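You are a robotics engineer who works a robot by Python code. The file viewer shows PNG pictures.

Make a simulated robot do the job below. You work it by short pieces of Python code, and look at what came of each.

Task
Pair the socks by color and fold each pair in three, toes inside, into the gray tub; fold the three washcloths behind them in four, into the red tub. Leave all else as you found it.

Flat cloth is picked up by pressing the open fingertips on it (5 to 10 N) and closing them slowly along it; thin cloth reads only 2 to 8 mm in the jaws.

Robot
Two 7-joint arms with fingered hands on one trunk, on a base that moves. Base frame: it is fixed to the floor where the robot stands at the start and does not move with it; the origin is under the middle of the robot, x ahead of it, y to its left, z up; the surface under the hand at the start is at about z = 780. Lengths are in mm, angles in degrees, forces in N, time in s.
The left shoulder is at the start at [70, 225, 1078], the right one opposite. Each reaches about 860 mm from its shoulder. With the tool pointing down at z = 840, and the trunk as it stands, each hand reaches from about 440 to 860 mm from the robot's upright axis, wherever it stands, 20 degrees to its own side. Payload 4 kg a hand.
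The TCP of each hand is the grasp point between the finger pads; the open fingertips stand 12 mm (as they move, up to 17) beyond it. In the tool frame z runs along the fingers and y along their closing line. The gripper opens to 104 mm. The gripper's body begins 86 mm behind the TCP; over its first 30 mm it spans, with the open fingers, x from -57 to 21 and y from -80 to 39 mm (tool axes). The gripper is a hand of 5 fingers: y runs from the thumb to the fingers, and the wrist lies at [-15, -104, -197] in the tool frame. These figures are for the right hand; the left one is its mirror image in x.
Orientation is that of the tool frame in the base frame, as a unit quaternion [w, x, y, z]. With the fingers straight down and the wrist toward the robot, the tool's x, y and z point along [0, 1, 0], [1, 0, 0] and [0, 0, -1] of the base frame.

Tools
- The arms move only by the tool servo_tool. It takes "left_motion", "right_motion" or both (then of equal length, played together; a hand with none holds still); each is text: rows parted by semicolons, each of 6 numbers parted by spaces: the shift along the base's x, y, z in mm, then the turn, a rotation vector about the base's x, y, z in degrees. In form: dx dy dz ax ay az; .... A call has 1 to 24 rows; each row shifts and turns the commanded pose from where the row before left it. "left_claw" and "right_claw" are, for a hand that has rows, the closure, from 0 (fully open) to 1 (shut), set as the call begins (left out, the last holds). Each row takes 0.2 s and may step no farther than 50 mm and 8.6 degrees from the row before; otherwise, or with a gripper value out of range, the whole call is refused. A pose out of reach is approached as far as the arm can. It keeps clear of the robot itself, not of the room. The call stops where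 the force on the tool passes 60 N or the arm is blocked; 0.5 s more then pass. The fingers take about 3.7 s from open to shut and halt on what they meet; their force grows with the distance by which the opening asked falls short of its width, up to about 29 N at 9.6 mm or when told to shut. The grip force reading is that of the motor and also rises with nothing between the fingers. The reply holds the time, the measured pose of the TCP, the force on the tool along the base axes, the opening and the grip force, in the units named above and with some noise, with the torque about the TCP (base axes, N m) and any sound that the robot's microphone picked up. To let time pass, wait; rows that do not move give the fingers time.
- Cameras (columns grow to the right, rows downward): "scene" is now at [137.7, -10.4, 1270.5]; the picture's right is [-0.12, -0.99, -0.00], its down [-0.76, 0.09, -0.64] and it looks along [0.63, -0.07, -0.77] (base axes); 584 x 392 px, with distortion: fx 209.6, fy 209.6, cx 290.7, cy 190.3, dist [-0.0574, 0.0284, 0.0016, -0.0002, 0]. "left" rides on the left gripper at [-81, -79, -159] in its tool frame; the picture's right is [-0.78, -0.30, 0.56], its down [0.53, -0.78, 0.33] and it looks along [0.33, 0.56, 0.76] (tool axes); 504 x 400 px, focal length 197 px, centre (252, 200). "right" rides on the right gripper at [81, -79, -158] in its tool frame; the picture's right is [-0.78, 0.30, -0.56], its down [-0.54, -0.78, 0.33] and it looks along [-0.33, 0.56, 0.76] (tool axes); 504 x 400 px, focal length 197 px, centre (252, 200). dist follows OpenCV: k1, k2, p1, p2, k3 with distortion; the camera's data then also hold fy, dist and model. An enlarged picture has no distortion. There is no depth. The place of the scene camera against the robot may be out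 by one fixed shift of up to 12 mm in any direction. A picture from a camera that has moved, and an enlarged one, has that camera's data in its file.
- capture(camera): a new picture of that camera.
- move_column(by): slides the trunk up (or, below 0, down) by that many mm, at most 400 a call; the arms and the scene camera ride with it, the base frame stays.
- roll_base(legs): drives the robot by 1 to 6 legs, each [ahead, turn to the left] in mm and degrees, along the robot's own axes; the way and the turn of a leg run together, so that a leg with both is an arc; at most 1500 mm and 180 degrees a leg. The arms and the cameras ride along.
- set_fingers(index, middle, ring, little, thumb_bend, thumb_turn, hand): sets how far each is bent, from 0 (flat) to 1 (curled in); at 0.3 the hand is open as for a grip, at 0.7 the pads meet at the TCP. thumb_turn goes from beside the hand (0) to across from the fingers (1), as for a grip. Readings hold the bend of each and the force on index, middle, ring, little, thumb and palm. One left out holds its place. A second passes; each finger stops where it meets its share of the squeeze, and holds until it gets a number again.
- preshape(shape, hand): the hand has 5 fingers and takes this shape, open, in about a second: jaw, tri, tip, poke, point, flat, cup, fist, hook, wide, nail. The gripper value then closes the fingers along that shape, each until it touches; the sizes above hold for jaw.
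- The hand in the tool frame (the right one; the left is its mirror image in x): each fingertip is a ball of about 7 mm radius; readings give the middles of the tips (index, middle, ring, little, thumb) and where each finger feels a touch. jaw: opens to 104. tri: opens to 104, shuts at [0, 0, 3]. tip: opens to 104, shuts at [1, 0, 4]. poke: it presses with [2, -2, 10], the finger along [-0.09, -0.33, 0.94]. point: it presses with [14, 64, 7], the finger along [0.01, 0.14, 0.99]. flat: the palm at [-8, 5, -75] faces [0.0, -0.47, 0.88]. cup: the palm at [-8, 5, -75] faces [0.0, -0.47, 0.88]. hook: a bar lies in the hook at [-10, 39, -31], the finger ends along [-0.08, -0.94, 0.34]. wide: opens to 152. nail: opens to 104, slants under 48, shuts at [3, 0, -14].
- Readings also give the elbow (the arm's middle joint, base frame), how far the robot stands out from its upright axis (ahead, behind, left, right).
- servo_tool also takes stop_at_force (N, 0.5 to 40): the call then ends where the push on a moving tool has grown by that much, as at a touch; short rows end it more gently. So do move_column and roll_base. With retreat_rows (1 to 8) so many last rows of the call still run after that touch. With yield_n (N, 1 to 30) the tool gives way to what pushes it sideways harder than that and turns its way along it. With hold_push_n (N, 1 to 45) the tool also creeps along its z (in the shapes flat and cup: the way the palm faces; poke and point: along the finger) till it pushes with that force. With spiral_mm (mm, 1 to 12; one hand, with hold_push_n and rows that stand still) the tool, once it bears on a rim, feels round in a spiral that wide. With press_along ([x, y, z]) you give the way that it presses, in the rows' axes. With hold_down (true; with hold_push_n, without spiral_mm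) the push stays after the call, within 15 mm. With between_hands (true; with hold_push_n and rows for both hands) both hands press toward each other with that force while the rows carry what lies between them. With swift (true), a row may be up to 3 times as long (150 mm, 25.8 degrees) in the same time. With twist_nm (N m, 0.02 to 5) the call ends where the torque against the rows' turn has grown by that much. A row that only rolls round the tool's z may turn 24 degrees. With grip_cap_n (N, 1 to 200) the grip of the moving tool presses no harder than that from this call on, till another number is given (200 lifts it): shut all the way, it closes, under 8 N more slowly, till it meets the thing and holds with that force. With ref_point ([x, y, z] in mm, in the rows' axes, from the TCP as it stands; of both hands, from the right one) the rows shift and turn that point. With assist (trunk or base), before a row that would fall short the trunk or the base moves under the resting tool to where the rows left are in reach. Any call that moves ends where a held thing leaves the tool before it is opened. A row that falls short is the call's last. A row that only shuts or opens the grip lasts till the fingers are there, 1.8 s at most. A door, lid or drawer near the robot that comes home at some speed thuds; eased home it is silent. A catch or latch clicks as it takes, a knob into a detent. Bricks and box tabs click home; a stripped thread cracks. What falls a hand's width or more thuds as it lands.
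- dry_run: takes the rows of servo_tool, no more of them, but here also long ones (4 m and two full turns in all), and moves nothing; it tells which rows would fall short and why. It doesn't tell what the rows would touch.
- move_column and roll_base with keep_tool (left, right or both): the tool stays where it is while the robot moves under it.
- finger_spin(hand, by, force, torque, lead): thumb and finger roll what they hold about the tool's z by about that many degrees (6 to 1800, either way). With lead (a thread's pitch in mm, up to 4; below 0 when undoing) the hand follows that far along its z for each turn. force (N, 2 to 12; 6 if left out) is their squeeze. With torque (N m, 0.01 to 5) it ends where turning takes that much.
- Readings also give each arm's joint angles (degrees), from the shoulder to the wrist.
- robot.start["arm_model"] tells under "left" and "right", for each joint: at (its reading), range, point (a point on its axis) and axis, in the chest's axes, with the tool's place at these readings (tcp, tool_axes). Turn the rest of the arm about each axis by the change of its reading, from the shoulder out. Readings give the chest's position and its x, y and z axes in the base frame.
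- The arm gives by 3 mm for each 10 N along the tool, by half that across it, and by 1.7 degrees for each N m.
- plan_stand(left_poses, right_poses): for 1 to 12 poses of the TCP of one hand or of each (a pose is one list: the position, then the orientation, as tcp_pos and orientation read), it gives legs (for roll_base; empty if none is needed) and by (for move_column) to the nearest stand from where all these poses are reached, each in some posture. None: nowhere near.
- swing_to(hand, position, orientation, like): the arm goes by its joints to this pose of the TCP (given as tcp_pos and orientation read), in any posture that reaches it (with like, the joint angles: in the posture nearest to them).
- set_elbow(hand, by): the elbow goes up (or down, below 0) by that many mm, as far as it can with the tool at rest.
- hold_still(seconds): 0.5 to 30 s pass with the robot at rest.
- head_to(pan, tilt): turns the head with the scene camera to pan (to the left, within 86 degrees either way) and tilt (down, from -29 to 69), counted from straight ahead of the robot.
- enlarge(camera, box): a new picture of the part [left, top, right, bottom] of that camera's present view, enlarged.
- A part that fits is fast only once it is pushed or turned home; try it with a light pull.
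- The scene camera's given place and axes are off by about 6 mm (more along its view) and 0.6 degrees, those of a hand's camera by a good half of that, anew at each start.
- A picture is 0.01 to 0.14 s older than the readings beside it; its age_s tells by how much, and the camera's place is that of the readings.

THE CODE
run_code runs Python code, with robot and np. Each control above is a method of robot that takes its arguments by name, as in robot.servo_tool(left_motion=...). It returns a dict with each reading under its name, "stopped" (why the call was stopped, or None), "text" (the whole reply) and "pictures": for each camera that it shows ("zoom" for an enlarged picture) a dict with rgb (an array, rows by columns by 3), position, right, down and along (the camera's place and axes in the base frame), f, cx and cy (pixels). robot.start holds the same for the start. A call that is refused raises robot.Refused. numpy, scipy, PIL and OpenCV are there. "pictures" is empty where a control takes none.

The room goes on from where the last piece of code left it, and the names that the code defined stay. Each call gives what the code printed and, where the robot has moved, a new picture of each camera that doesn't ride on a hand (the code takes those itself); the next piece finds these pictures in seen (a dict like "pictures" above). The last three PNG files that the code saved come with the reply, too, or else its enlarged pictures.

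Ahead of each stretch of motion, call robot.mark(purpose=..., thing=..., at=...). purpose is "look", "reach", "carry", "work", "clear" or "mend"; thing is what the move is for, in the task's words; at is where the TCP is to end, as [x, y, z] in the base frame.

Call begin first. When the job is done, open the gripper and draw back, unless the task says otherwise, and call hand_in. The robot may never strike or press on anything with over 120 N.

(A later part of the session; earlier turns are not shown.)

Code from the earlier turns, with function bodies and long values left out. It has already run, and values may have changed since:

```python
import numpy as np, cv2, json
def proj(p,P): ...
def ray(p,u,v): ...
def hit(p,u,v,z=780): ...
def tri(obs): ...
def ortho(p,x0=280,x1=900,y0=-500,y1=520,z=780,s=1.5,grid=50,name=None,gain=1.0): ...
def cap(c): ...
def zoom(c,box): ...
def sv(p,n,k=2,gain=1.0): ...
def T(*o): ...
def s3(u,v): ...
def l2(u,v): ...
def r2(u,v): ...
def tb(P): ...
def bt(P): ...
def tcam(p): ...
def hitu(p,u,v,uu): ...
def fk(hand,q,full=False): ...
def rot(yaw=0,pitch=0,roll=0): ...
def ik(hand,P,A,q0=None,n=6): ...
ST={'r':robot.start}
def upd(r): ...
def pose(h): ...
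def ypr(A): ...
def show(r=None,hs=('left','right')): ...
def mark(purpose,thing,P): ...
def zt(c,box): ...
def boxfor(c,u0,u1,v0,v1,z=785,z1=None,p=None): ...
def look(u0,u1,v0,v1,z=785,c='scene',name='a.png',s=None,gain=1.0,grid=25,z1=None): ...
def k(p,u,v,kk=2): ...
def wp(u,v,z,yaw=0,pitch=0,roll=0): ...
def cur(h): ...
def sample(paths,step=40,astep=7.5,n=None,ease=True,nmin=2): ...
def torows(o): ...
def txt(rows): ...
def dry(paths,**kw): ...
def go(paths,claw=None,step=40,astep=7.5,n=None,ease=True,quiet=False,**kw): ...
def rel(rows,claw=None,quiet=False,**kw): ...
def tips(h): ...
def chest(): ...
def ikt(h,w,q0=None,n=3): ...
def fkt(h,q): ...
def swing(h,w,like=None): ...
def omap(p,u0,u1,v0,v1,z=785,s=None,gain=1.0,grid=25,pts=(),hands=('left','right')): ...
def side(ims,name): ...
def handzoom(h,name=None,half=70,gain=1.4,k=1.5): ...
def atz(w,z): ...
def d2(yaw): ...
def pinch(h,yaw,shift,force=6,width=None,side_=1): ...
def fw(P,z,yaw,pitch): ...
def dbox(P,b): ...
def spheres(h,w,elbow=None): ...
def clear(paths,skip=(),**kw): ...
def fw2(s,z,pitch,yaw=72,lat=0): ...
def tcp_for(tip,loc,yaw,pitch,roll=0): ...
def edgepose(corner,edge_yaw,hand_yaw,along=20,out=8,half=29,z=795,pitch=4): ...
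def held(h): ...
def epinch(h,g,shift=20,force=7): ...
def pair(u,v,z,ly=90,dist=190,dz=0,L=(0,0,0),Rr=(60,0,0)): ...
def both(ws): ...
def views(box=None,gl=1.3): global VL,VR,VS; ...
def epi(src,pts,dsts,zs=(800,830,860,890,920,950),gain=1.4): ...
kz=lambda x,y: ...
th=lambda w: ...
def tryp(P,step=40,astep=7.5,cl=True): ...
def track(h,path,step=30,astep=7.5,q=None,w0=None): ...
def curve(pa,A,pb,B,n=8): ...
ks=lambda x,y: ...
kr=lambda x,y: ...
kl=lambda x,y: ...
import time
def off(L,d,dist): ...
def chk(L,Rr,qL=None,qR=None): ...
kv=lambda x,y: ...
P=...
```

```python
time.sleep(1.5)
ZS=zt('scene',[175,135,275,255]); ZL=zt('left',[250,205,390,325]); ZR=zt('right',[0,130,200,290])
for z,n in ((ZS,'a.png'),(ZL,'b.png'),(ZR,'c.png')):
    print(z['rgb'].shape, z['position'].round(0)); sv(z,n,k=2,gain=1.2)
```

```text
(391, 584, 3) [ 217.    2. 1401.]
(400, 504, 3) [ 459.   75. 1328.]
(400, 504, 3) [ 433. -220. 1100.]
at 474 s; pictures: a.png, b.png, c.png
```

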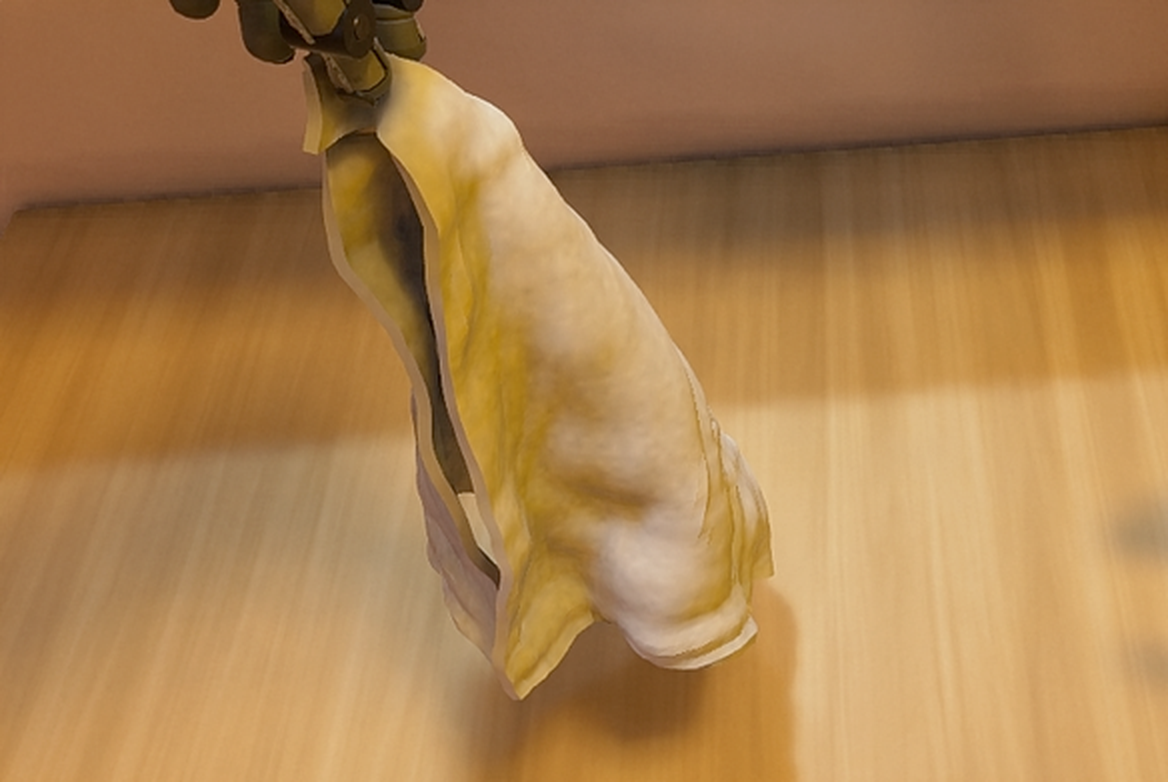

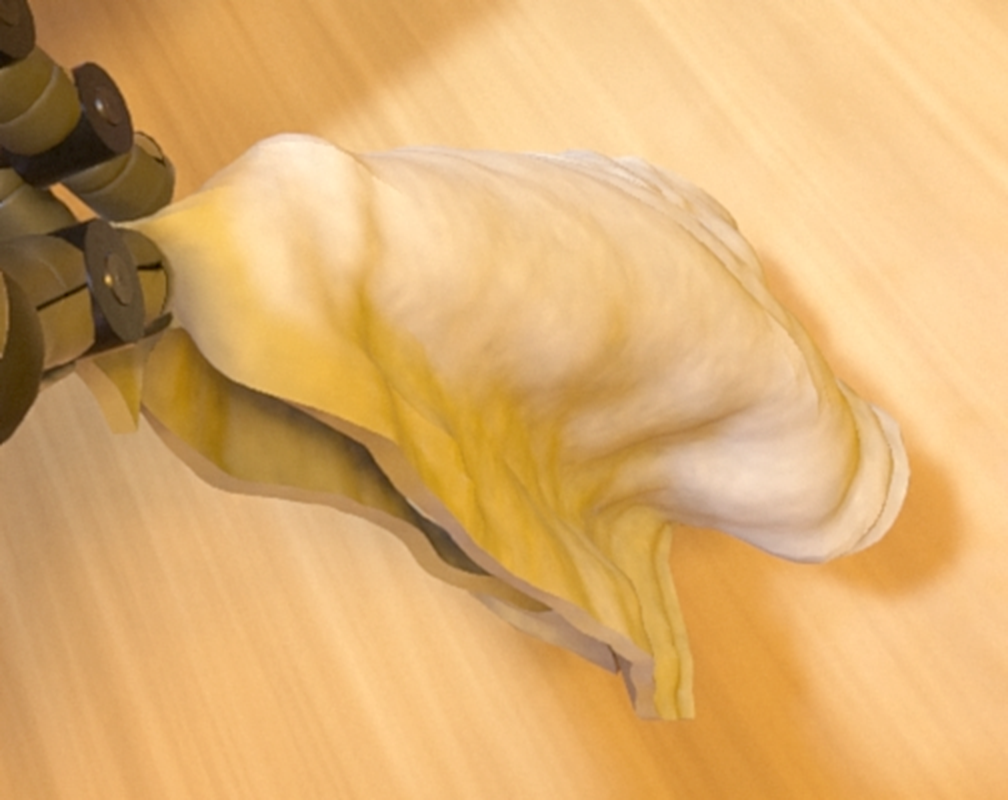

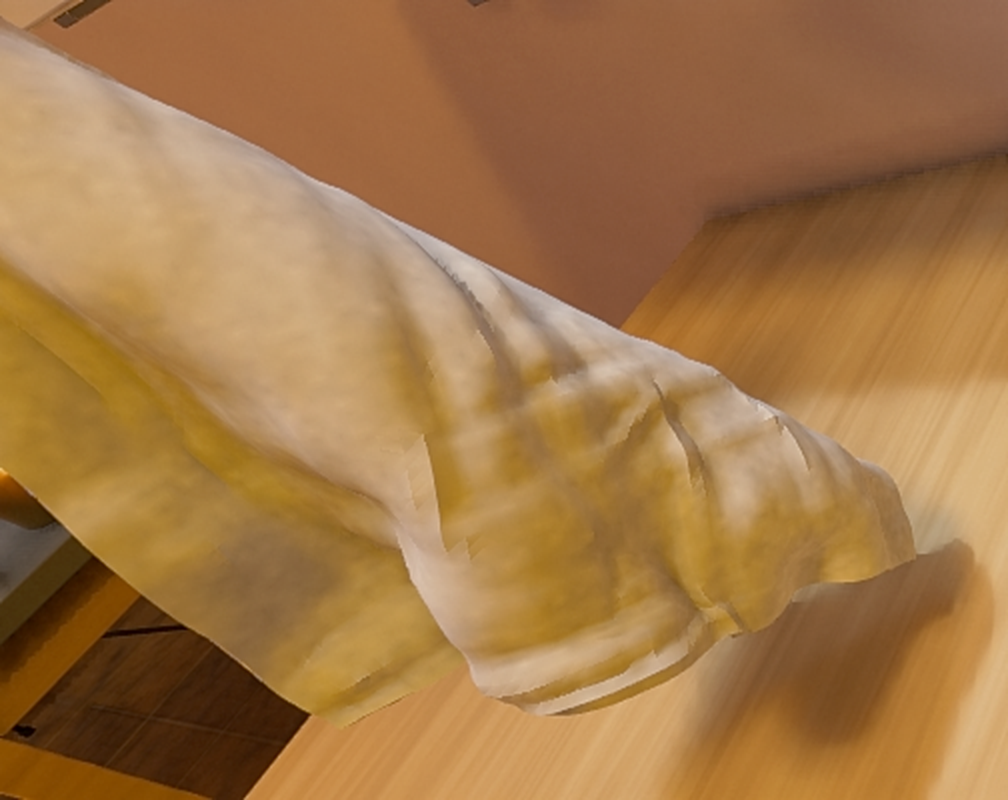

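```python
A=T(k(ZS,520,697),k(ZL,672,718),k(ZR,342,727))
T(k(ZL,672,718),k(ZR,342,727))
print('Ea')
Ea=curve(ZL,[(300,405),(390,445),(480,555),(560,600),(640,650),(650,690)],ZS,[(378,135),(420,210),(432,300),(450,400),(485,500),(505,580),(500,660),(518,697)])
print('Ea by R')
Ea2=curve(ZL,[(480,555),(560,600),(640,650),(650,690)],ZR,[(0,465),(100,555),(200,630),(280,695),(342,727)])
print('bottom')
Eb=curve(ZL,[(693,700),(685,630),(672,570),(672,525),(740,535),(820,562)],ZS,[(520,697),(550,665),(590,625),(600,618),(630,645),(690,668),(750,640)])
print('other')
Ec=curve(ZL,[(150,410),(220,480),(330,500),(410,545),(480,590),(540,630),(610,665)],ZS,[(326,160),(335,260),(385,330),(415,390),(425,450),(455,520),(497,590)])
D=T(k(ZS,772,575),k(ZR,915,558))
```

```text
[459. 161. 942.] [array([-4.4, -1.8]), array([ 4. , -4.4]), array([-0.7,  3.8])]
[459. 164. 942.] [array([-1.7, -3.3]), array([-2. ,  2.5])]
Ea
[300. 405.] [401. 176.] [ 508.  138. 1150.] 0.1
[390. 445.] [443. 359.] [ 517.  156. 1065.] 0.0
[480. 555.] [439. 341.] [ 487.  139. 1105.] 0.1
[560. 600.] [471. 459.] [ 481.  144. 1057.] 0.3
[640. 650.] [501. 563.] [ 470.  146. 1012.] 0.1
[650. 690.] [500. 660.] [465. 162. 957.] 0.1
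Ea by R
[480. 555.] [  0. 465.] [ 490.  157. 1045.] 36.0
[560. 600.] [ 24. 487.] [ 482.  148. 1039.] 0.4
[640. 650.] [172. 609.] [471. 149. 999.] 0.4
[650. 690.] [258. 677.] [464. 158. 970.] 0.4
bottom
[693. 700.] [522. 695.] [459. 158. 939.] 0.4
[685. 630.] [548. 667.] [473. 151. 933.] 0.2
[672. 570.] [568. 647.] [486. 148. 924.] 0.1
[672. 525.] [587. 628.] [495. 142. 921.] 0.0
[740. 535.] [617. 633.] [485. 127. 932.] 0.0
[820. 562.] [644. 651.] [472. 114. 940.] 0.2
other
[150. 410.] [328. 188.] [ 525.  167. 1134.] 0.1
[220. 480.] [338. 265.] [ 516.  171. 1112.] 0.2
[330. 500.] [388. 336.] [ 510.  165. 1085.] 0.2
[410. 545.] [414. 388.] [ 499.  159. 1073.] 0.2
[480. 590.] [437. 479.] [ 491.  163. 1034.] 0.1
[540. 630.] [455. 520.] [ 481.  159. 1024.] 0.2
[610. 665.] [480. 561.] [ 470.  153. 1014.] 0.2
[566.  80. 841.] [array([-0.7, -5.3]), array([0.1, 6.7])]
at 474 s; pictures: none, as the robot has not moved
```

```python
Z1=zt('scene',[196,205,236,250]); Z2=zt('left',[305,280,360,320])
sv(Z1,'a.png',k=2,gain=1.2); sv(Z2,'b.png',k=2,gain=1.2)
qL=np.array(ST['r']['left_joint angles']); qR=np.array(ST['r']['right_joint angles'])
for pos in [(560,150,1170),(580,80,1160),(580,150,1130)]:
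    q=qL.copy()
    for y in (15,35,55,75,95,115):
        q,e,_=ikt('left',wp(*pos,y,0,0),q,1); print(pos,y,q.round(0),round(e,1))
```

```text
(560, 150, 1170) 15 [ 129.   39. -103.  119.   85.  -88.   92.] 0.0
(560, 150, 1170) 35 [ 135.   31. -111.  115.   91.  -93.  110.] 0.0
(560, 150, 1170) 55 [ 138.   22. -117.  108.  101.  -96.  126.] 0.0
(560, 150, 1170) 75 [ 140.   15. -123.  100.  112. -100.  138.] 0.0
(560, 150, 1170) 95 [ 140.   10. -129.   91.  123. -103.  150.] 0.0
(560, 150, 1170) 115 [ 139.    6. -134.   83.  135. -107.  162.] 0.0
(580, 80, 1160) 15 [ 127.   26. -104.  111.   85.  -86.   97.] 0.0
(580, 80, 1160) 35 [ 132.   18. -111.  105.   93.  -91.  114.] 0.0
(580, 80, 1160) 55 [ 135.   10. -117.   97.  104.  -95.  127.] 0.0
(580, 80, 1160) 75 [ 136.    3. -122.   88.  115. -100.  139.] 0.0
(580, 80, 1160) 95 [ 135.   -1. -127.   78.  126. -106.  150.] 0.0
(580, 80, 1160) 115 [ 132.   -4. -131.   69.  136. -111.  163.] 0.0
(580, 150, 1130) 15 [ 122.   39. -104.  118.   78.  -86.   93.] 0.0
(580, 150, 1130) 35 [ 128.   30. -112.  114.   85.  -91.  112.] 0.0
(580, 150, 1130) 55 [ 132.   22. -118.  107.   96.  -94.  128.] 0.0
(580, 150, 1130) 75 [ 134.   15. -124.   99.  107.  -98.  140.] 0.0
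(580, 150, 1130) 95 [ 134.   10. -129.   90.  119. -101.  152.] 0.0
(580, 150, 1130) 115 [ 132.    6. -133.   81.  130. -105.  163.] 0.0
at 477 s; pictures: a.png, b.png
```

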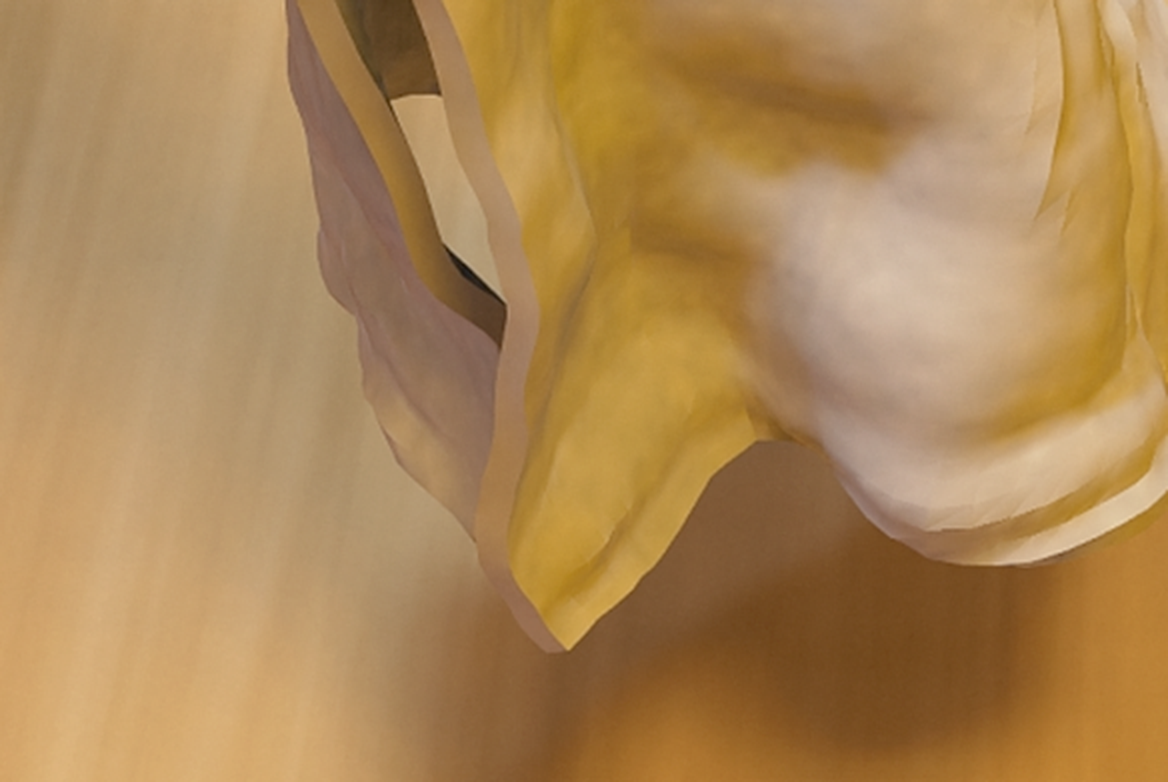

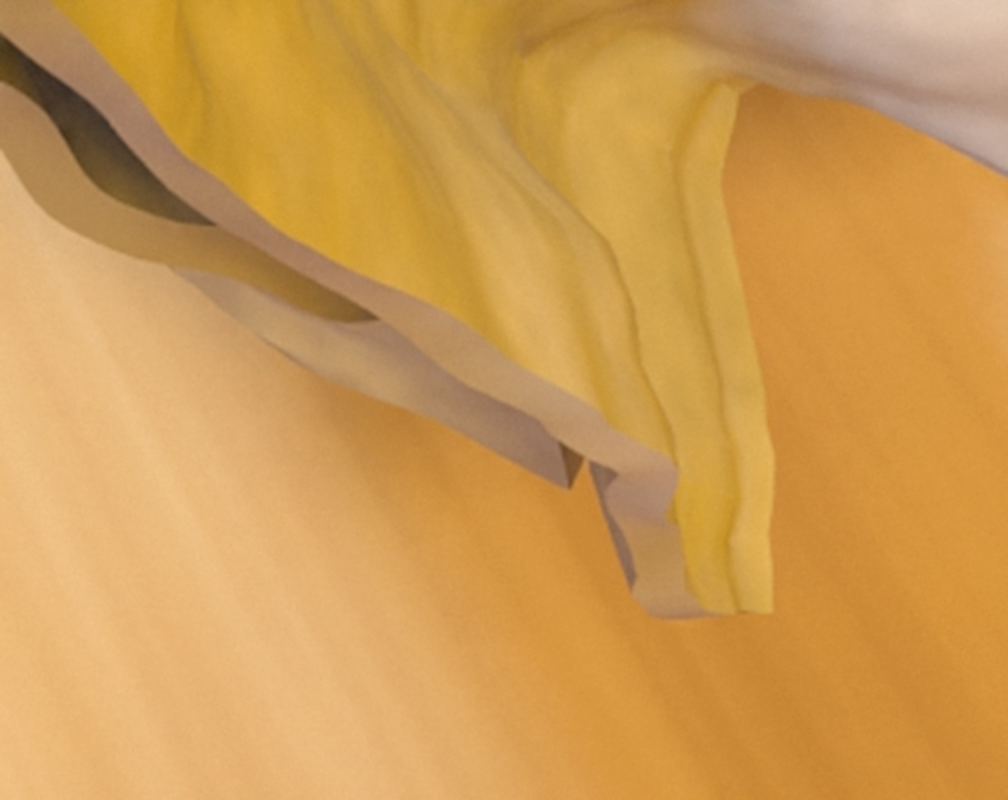

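```python
P={'left':[wp(556,150,1170,38,0),wp(565,150,1170,80,0)],
   'right':[wp(512,-85,958,-15,0,60),wp(505,-45,968,-25,0,60)]}
tryp(P,astep=6)
q=qR.copy()
for w in [P['right'][0],P['right'][1],wp(550,80,960,-28,0,60),wp(550,80,960,-28,0,45),wp(550,80,960,-15,0,60)]:
    q,e,_=ikt('right',w,q,1); print(w,q.round(0),round(e,1))
```

```text
left {}
right {}
hands (243, 13)
17 ok
[512. -85. 958. -15.   0.  60.] [ -8.  38. -16. 137.  27. -45.  80.] 0.0
[505. -45. 968. -25.   0.  60.] [ -8.  24. -26. 142.   1. -58.  89.] 0.0
[550.  80. 960. -28.   0.  60.] [ 11.  10. -49. 125. -19. -67. 104.] 0.0
[550.  80. 960. -28.   0.  45.] [ 20.   5. -51. 124. -15. -88.  95.] 0.0
[550.  80. 960. -15.   0.  60.] [ 15.  16. -45. 124.   1. -59.  94.] 0.0
at 477 s; pictures: scene
```

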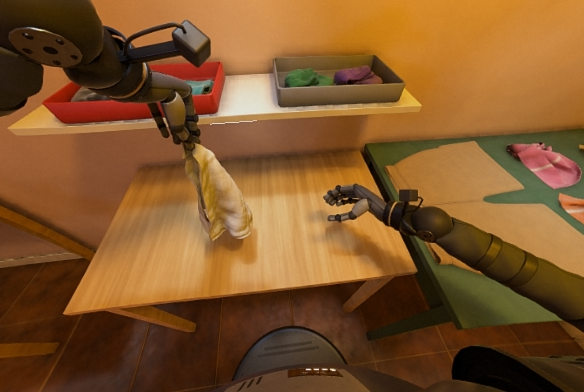

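```python
P={'left':[wp(556,150,1170,40,0),wp(570,150,1170,85,0)],
   'right':[wp(520,-85,958,-12,0,60),wp(520,-40,968,-20,0,60)]}
if tryp(P,astep=6):
    mark('reach','beige washcloth',[550,80,960])
    go(P,astep=6)
    time.sleep(2)
    views([170,90,370,290])
```

```text
left {}
right {}
hands (240, 13)
17 ok
t 480.4 stopped None
  left [ 569.5  150.7 1169.8] [84.7  0.1 -0.1] F [0.9 0.4 1. ] w 0.0 gf 29.4 ff [0.0, 0.0, 0.0, 0.1, 0.0, 0.1] q [135, 15, -120, 94, 112, -107, 145]
  right [520.6 -40.3 967.7] [-20.1   0.   60.3] F [-1.2 -0.6  1.2] w 44.5 gf 0.1 ff [0.1, 0.0, 0.0, 0.0, 0.0, 0.0] q [-3, 27, -25, 138, 11, -55, 86]
at 483 s; pictures: scene, a.png, b.png, c.png
```

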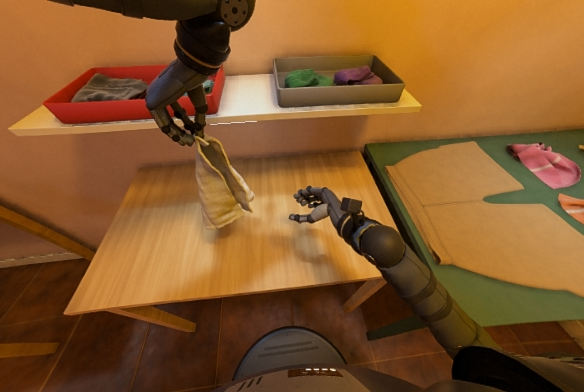

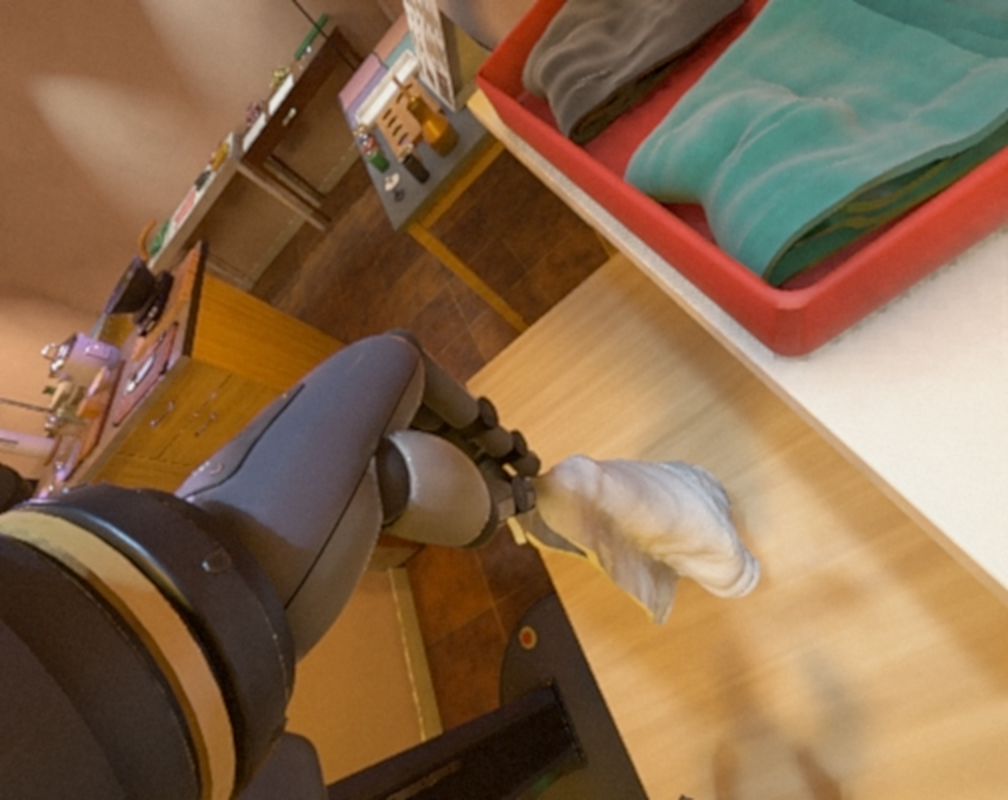

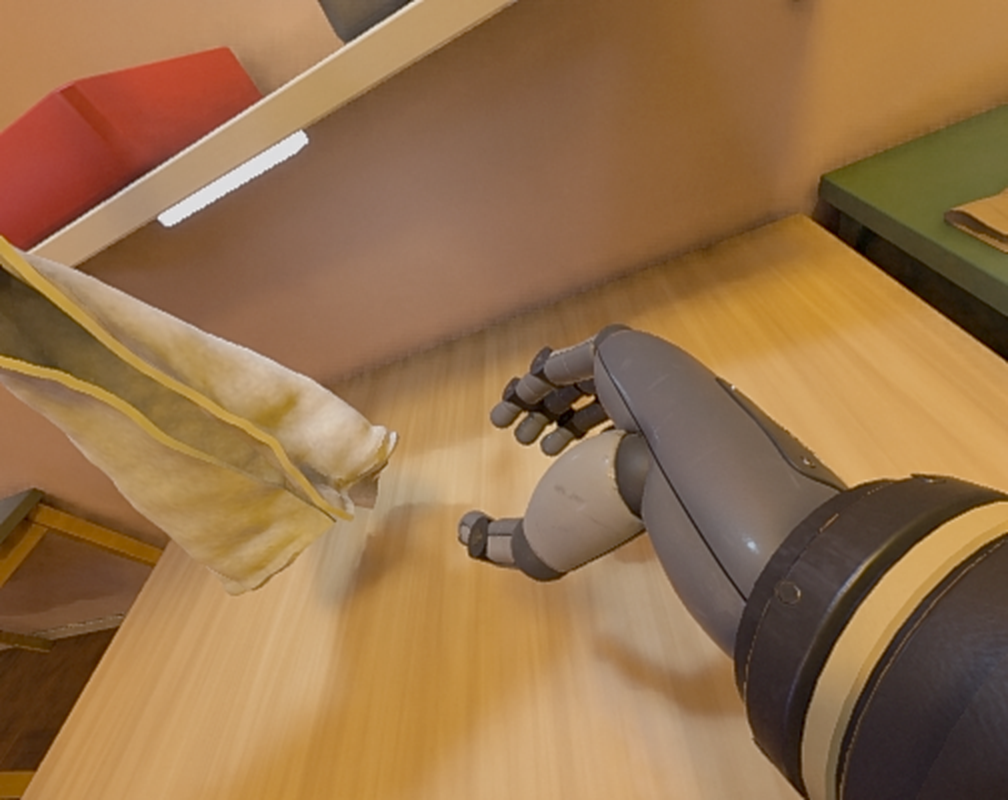

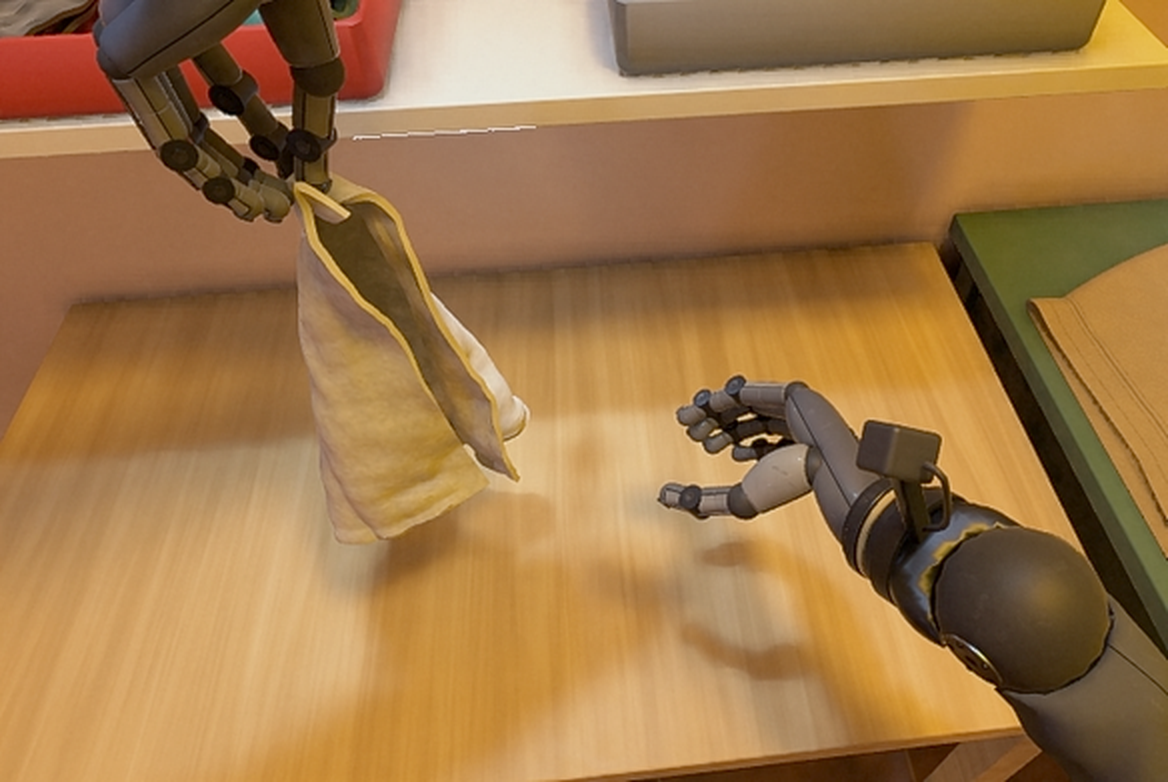

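```python
time.sleep(2)
ZS=zt('scene',[195,160,275,235]); ZL=zt('left',[270,235,390,330]); ZR=zt('right',[90,190,220,300])
for z,n in ((ZS,'a.png'),(ZL,'b.png'),(ZR,'c.png')):
    sv(z,n,k=2,gain=1.1)
```

```text
at 483 s; pictures: a.png, b.png, c.png
```

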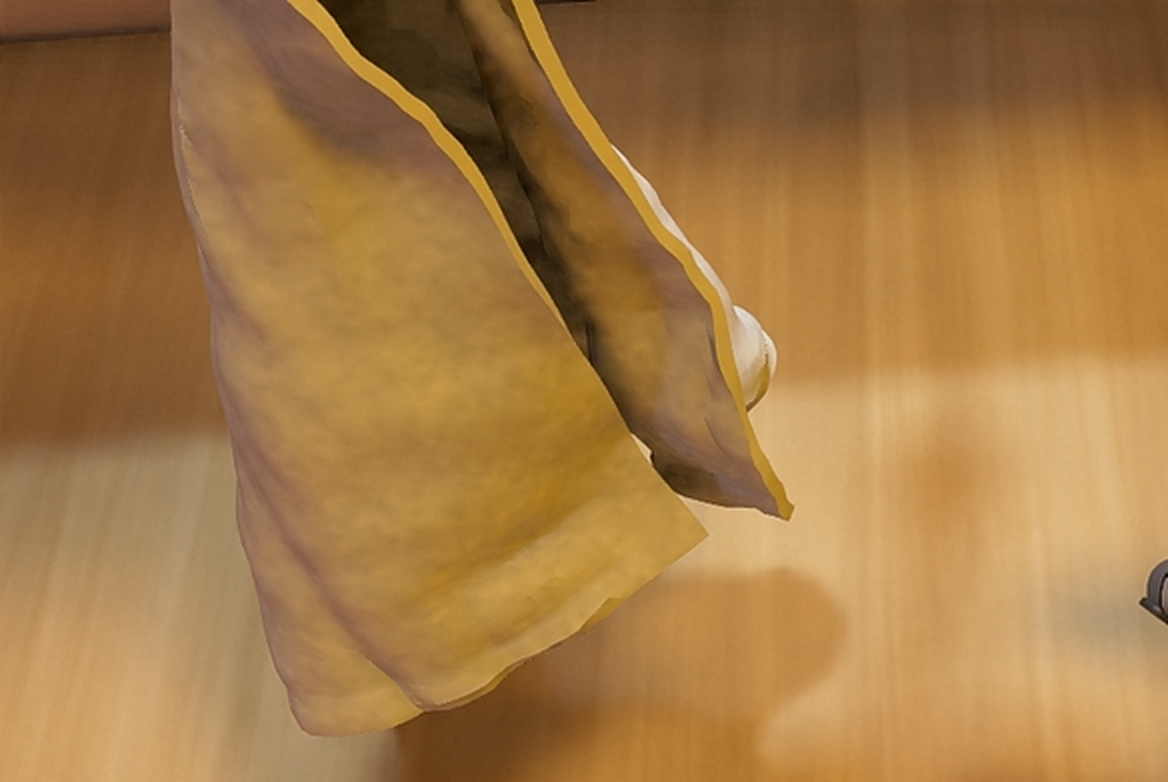

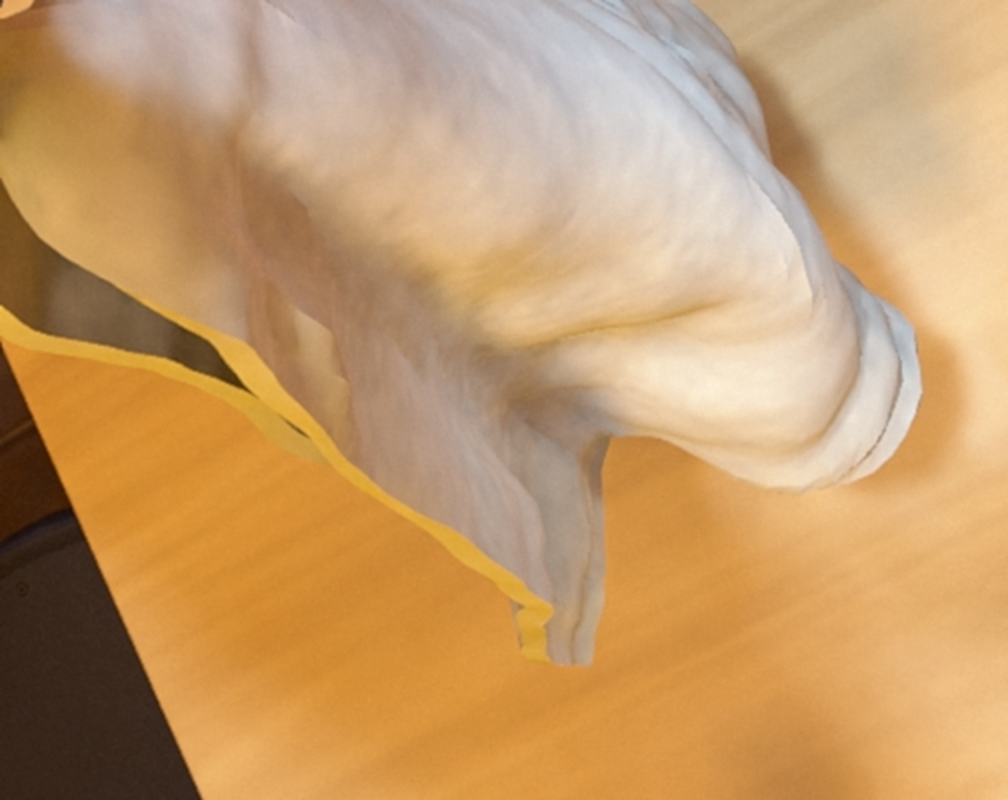

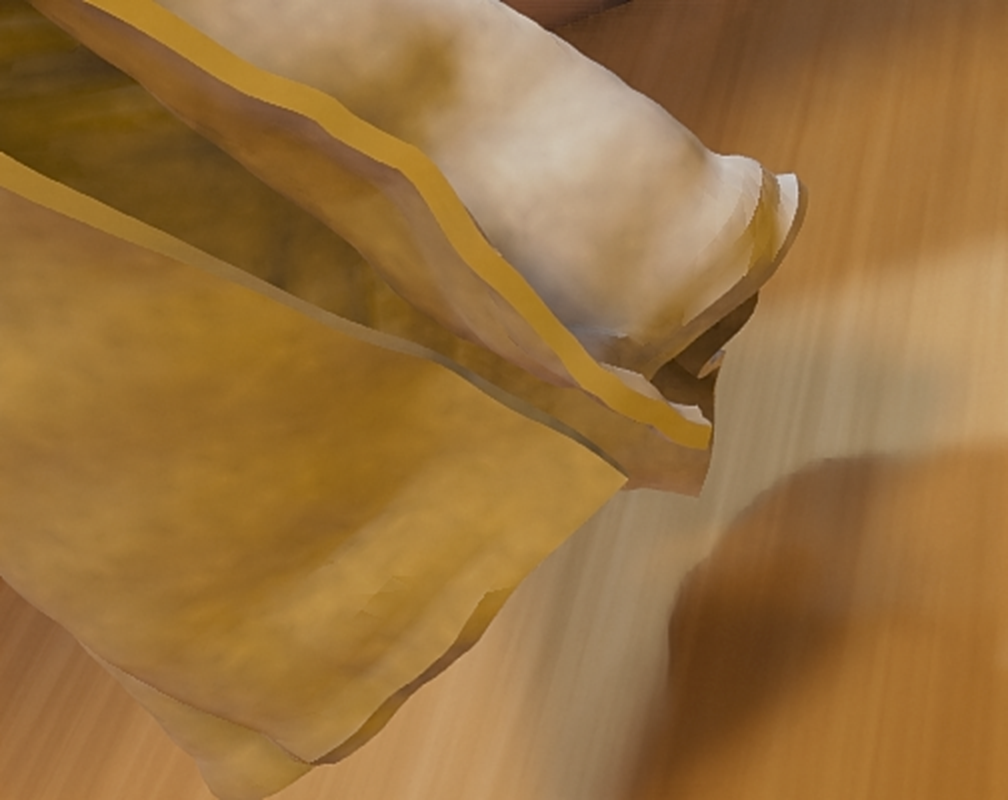

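```python
A=T(k(ZS,791,517),k(ZL,575,665),k(ZR,708,440))
T(k(ZL,575,665),k(ZR,708,440))
C=T(k(ZS,708,535),k(ZR,627,480))
print('Ea L-R')
Ea=curve(ZR,[(240,75),(325,108),(415,165),(490,265),(585,375),(650,410)],ZL,[(230,350),(340,460),(450,540),(520,590),(545,612),(533,650),(575,665)])
print('Ea S-R')
Ea2=curve(ZR,[(240,75),(325,108),(415,165),(490,265),(585,375),(650,410)],ZS,[(520,0),(560,85),(620,175),(690,265),(718,305),(730,370),(755,450),(790,512)])
print('bottom A')
Eb=curve(ZL,[(600,610),(603,520),(608,440),(690,450),(800,490),(915,380)],ZS,[(790,519),(750,508),(690,498),(655,470),(650,450),(745,410),(775,360)])
print('Ec')
Ec=curve(ZR,[(0,170),(170,245),(350,330),(440,358),(540,415),(600,455)],ZS,[(300,0),(370,70),(430,120),(480,185),(530,275),(590,365),(640,445),(708,535)])
print('bottom C')
Ec2=curve(ZR,[(560,540),(500,600),(420,680),(315,765)],ZS,[(708,535),(620,600),(520,665),(425,712)])
```

```text
[544.  66. 941.] [array([-5.5, -2.3]), array([3.1, 6.2]), array([2.5, 3.1])]
[545.  67. 941.] [array([2. , 0.8]), array([-1.7,  1.3])]
[541.  84. 940.] [array([-0.1, -2.2]), array([0.4, 3. ])]
Ea L-R
[240.  75.] [479. 561.] [ 563.   85. 1033.] 0.5
[325. 108.] [518. 588.] [ 563.   79. 1023.] 0.6
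[415. 165.] [545. 612.] [ 561.   75. 1008.] 0.1
[490. 265.] [533. 649.] [552.  72. 992.] 0.1
[585. 375.] [536. 651.] [546.  72. 967.] 0.1
[650. 410.] [561. 660.] [546.  69. 954.] 0.3
Ea S-R
[240.  75.] [663. 231.] [ 558.   79. 1036.] 0.9
[325. 108.] [683. 256.] [ 561.   77. 1024.] 0.7
[415. 165.] [713. 298.] [ 559.   72. 1010.] 0.5
[490. 265.] [730. 370.] [551.  71. 993.] 0.5
[585. 375.] [755. 450.] [542.  68. 971.] 0.2
[650. 410.] [772. 480.] [542.  65. 957.] 0.2
bottom A
[600. 610.] [753. 509.] [552.  74. 932.] 0.1
[603. 520.] [707. 501.] [561.  87. 925.] 0.3
[608. 440.] [662. 476.] [571.  99. 925.] 0.2
[690. 450.] [704. 500.] [580.  93. 899.] 0.0
[800. 490.] [751. 400.] [597.  76. 922.] 0.2
[915. 380.] [758. 510.] [624.  88. 830.] 0.3
Ec
[  0. 170.] [523. 263.] [ 545.  108. 1043.] 0.6
[170. 245.] [561. 322.] [ 547.  105. 1020.] 0.3
[350. 330.] [607. 393.] [548. 100. 991.] 0.4
[440. 358.] [624. 420.] [552.  99. 974.] 0.5
[540. 415.] [661. 473.] [550.  94. 955.] 0.7
[600. 455.] [687. 507.] [546.  89. 944.] 0.2
bottom C
[560. 540.] [678. 557.] [530.  91. 945.] 0.4
[500. 600.] [632. 591.] [522. 102. 944.] 0.5
[420. 680.] [561. 638.] [512. 119. 940.] 0.5
[315. 765.] [474. 688.] [502. 140. 938.] 0.4
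at 483 s; pictures: none, as the robot has not moved
```

```python
w=36
W1=tcp_for((515,35,974),th(w),-28,0,60); W2=tcp_for((533,72,965),th(w),-30,0,60); W3=tcp_for((545,85,962),th(w),-30,0,60)
print(W1,W2,W3)
P={'right':[W1,W2,W3]}
if tryp(P,step=16):
    mark('reach','beige washcloth',W3[:3])
    go(P,claw={'right':0.655},step=16)
    time.sleep(1)
    print(tips('right').round(0))
    ZS=zt('scene',[205,160,295,235]); ZL=zt('left',[270,235,400,350]); ZR=zt('right',[180,160,320,300])
    for z,n in ((ZS,'a.png'),(ZL,'b.png'),(ZR,'c.png')): sv(z,n,k=2,gain=1.2)
```

```text
[536.29544072  20.73451001 975.5        -28.           0.
  60.        ] [553.78460969  57.         966.5        -30.           0.
  60.        ] [565.78460969  70.         963.5        -30.           0.
  60.        ]
right {}
10 ok
t 485.5 stopped None
  right [566.2  70.3 963.6] [-29.8   0.1  59.9] F [-0.6 -0.6  1.4] w 36.5 gf 0.0 ff [0.1, 0.1, 0.1, 0.0, 0.0, 0.1] q [16, 13, -51, 124, -18, -70, 109]
[[592.  63. 966.]
 [586.  56. 952.]
 [583.  46. 940.]
 [574.  29. 932.]
 [546.  84. 962.]]
at 486 s; pictures: scene, a.png, b.png, c.png
```

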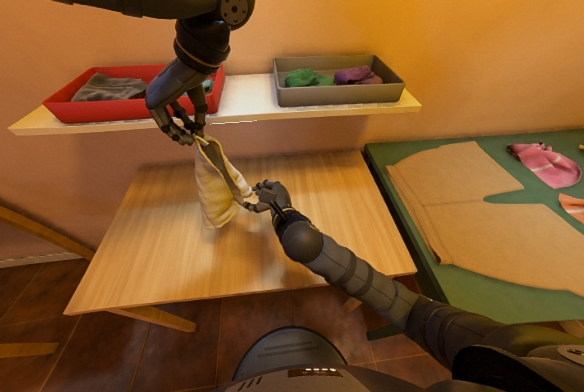

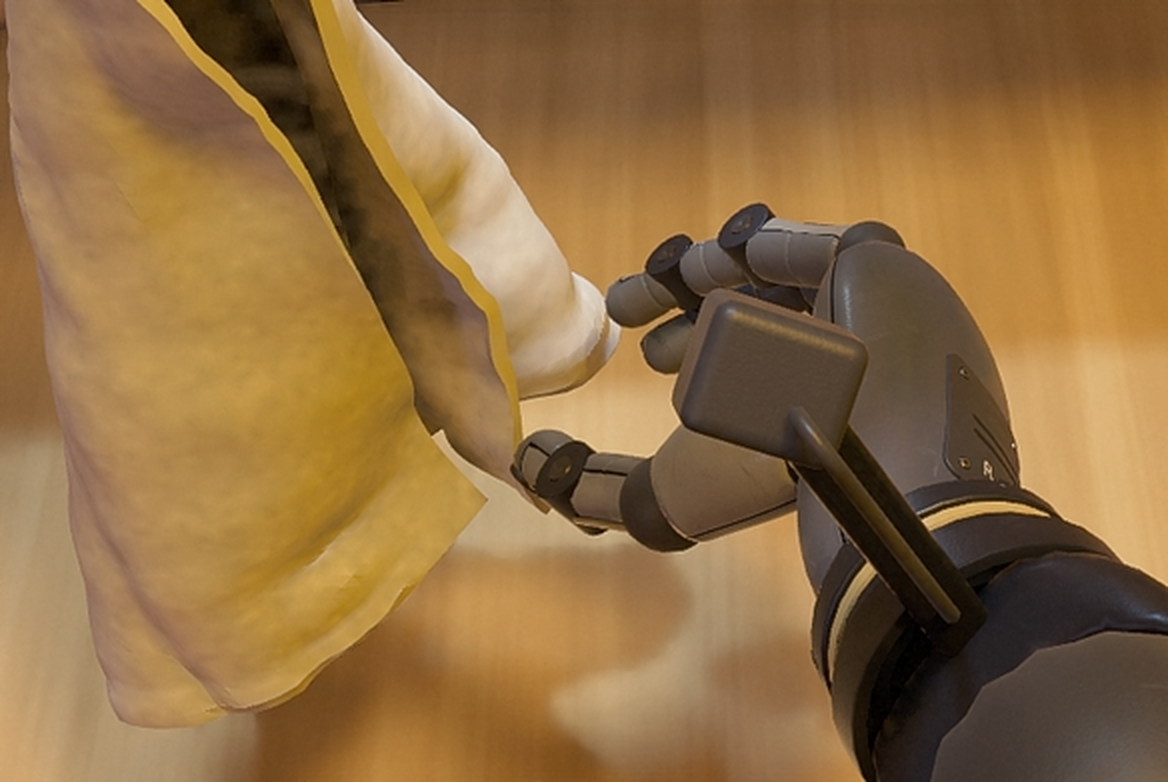

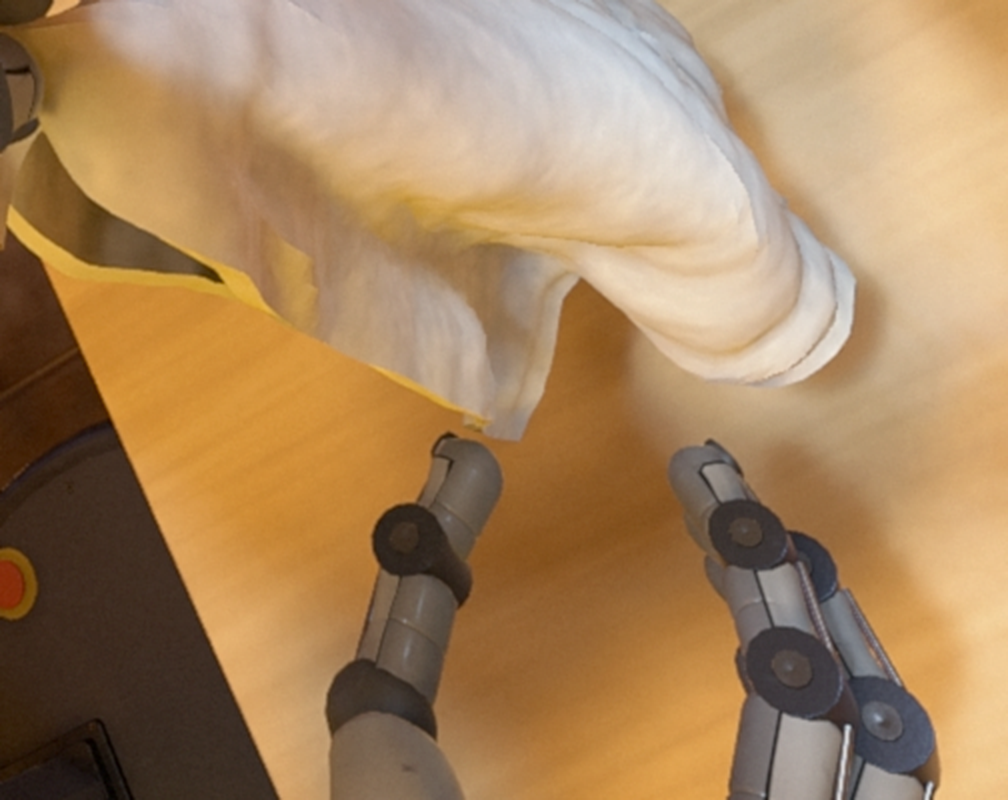

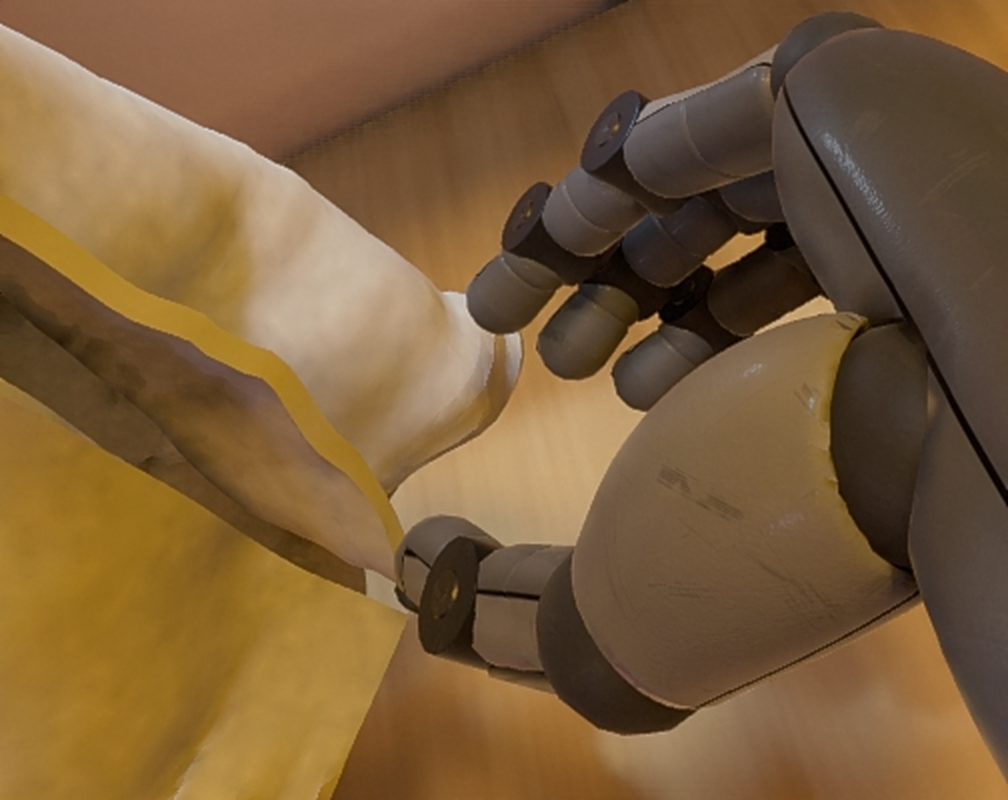

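```python
W4=tcp_for((529,86,963),th(w),-30,0,60)
go({'right':[W4]},step=5)
time.sleep(2)
print(tips('right').round(0))
ZS=zt('scene',[205,160,295,235]); ZL=zt('left',[270,235,400,350]); ZR=zt('right',[180,160,320,300])
for z,n in ((ZS,'a.png'),(ZL,'b.png'),(ZR,'c.png')): sv(z,n,k=2,gain=1.2)
```

```text
t 487.6 stopped None
  right [549.4  70.1 964. ] [-30.3  -0.   59.8] F [ 0.5 -0.3 -0.2] w 36.5 gf 0.0 ff [0.0, 0.1, 0.0, 0.0, 0.1, 0.0] q [14, 12, -52, 126, -21, -71, 109]
[[575.  62. 967.]
 [569.  55. 953.]
 [565.  46. 940.]
 [556.  29. 933.]
 [529.  84. 963.]]
at 490 s; pictures: scene, a.png, b.png, c.png
```

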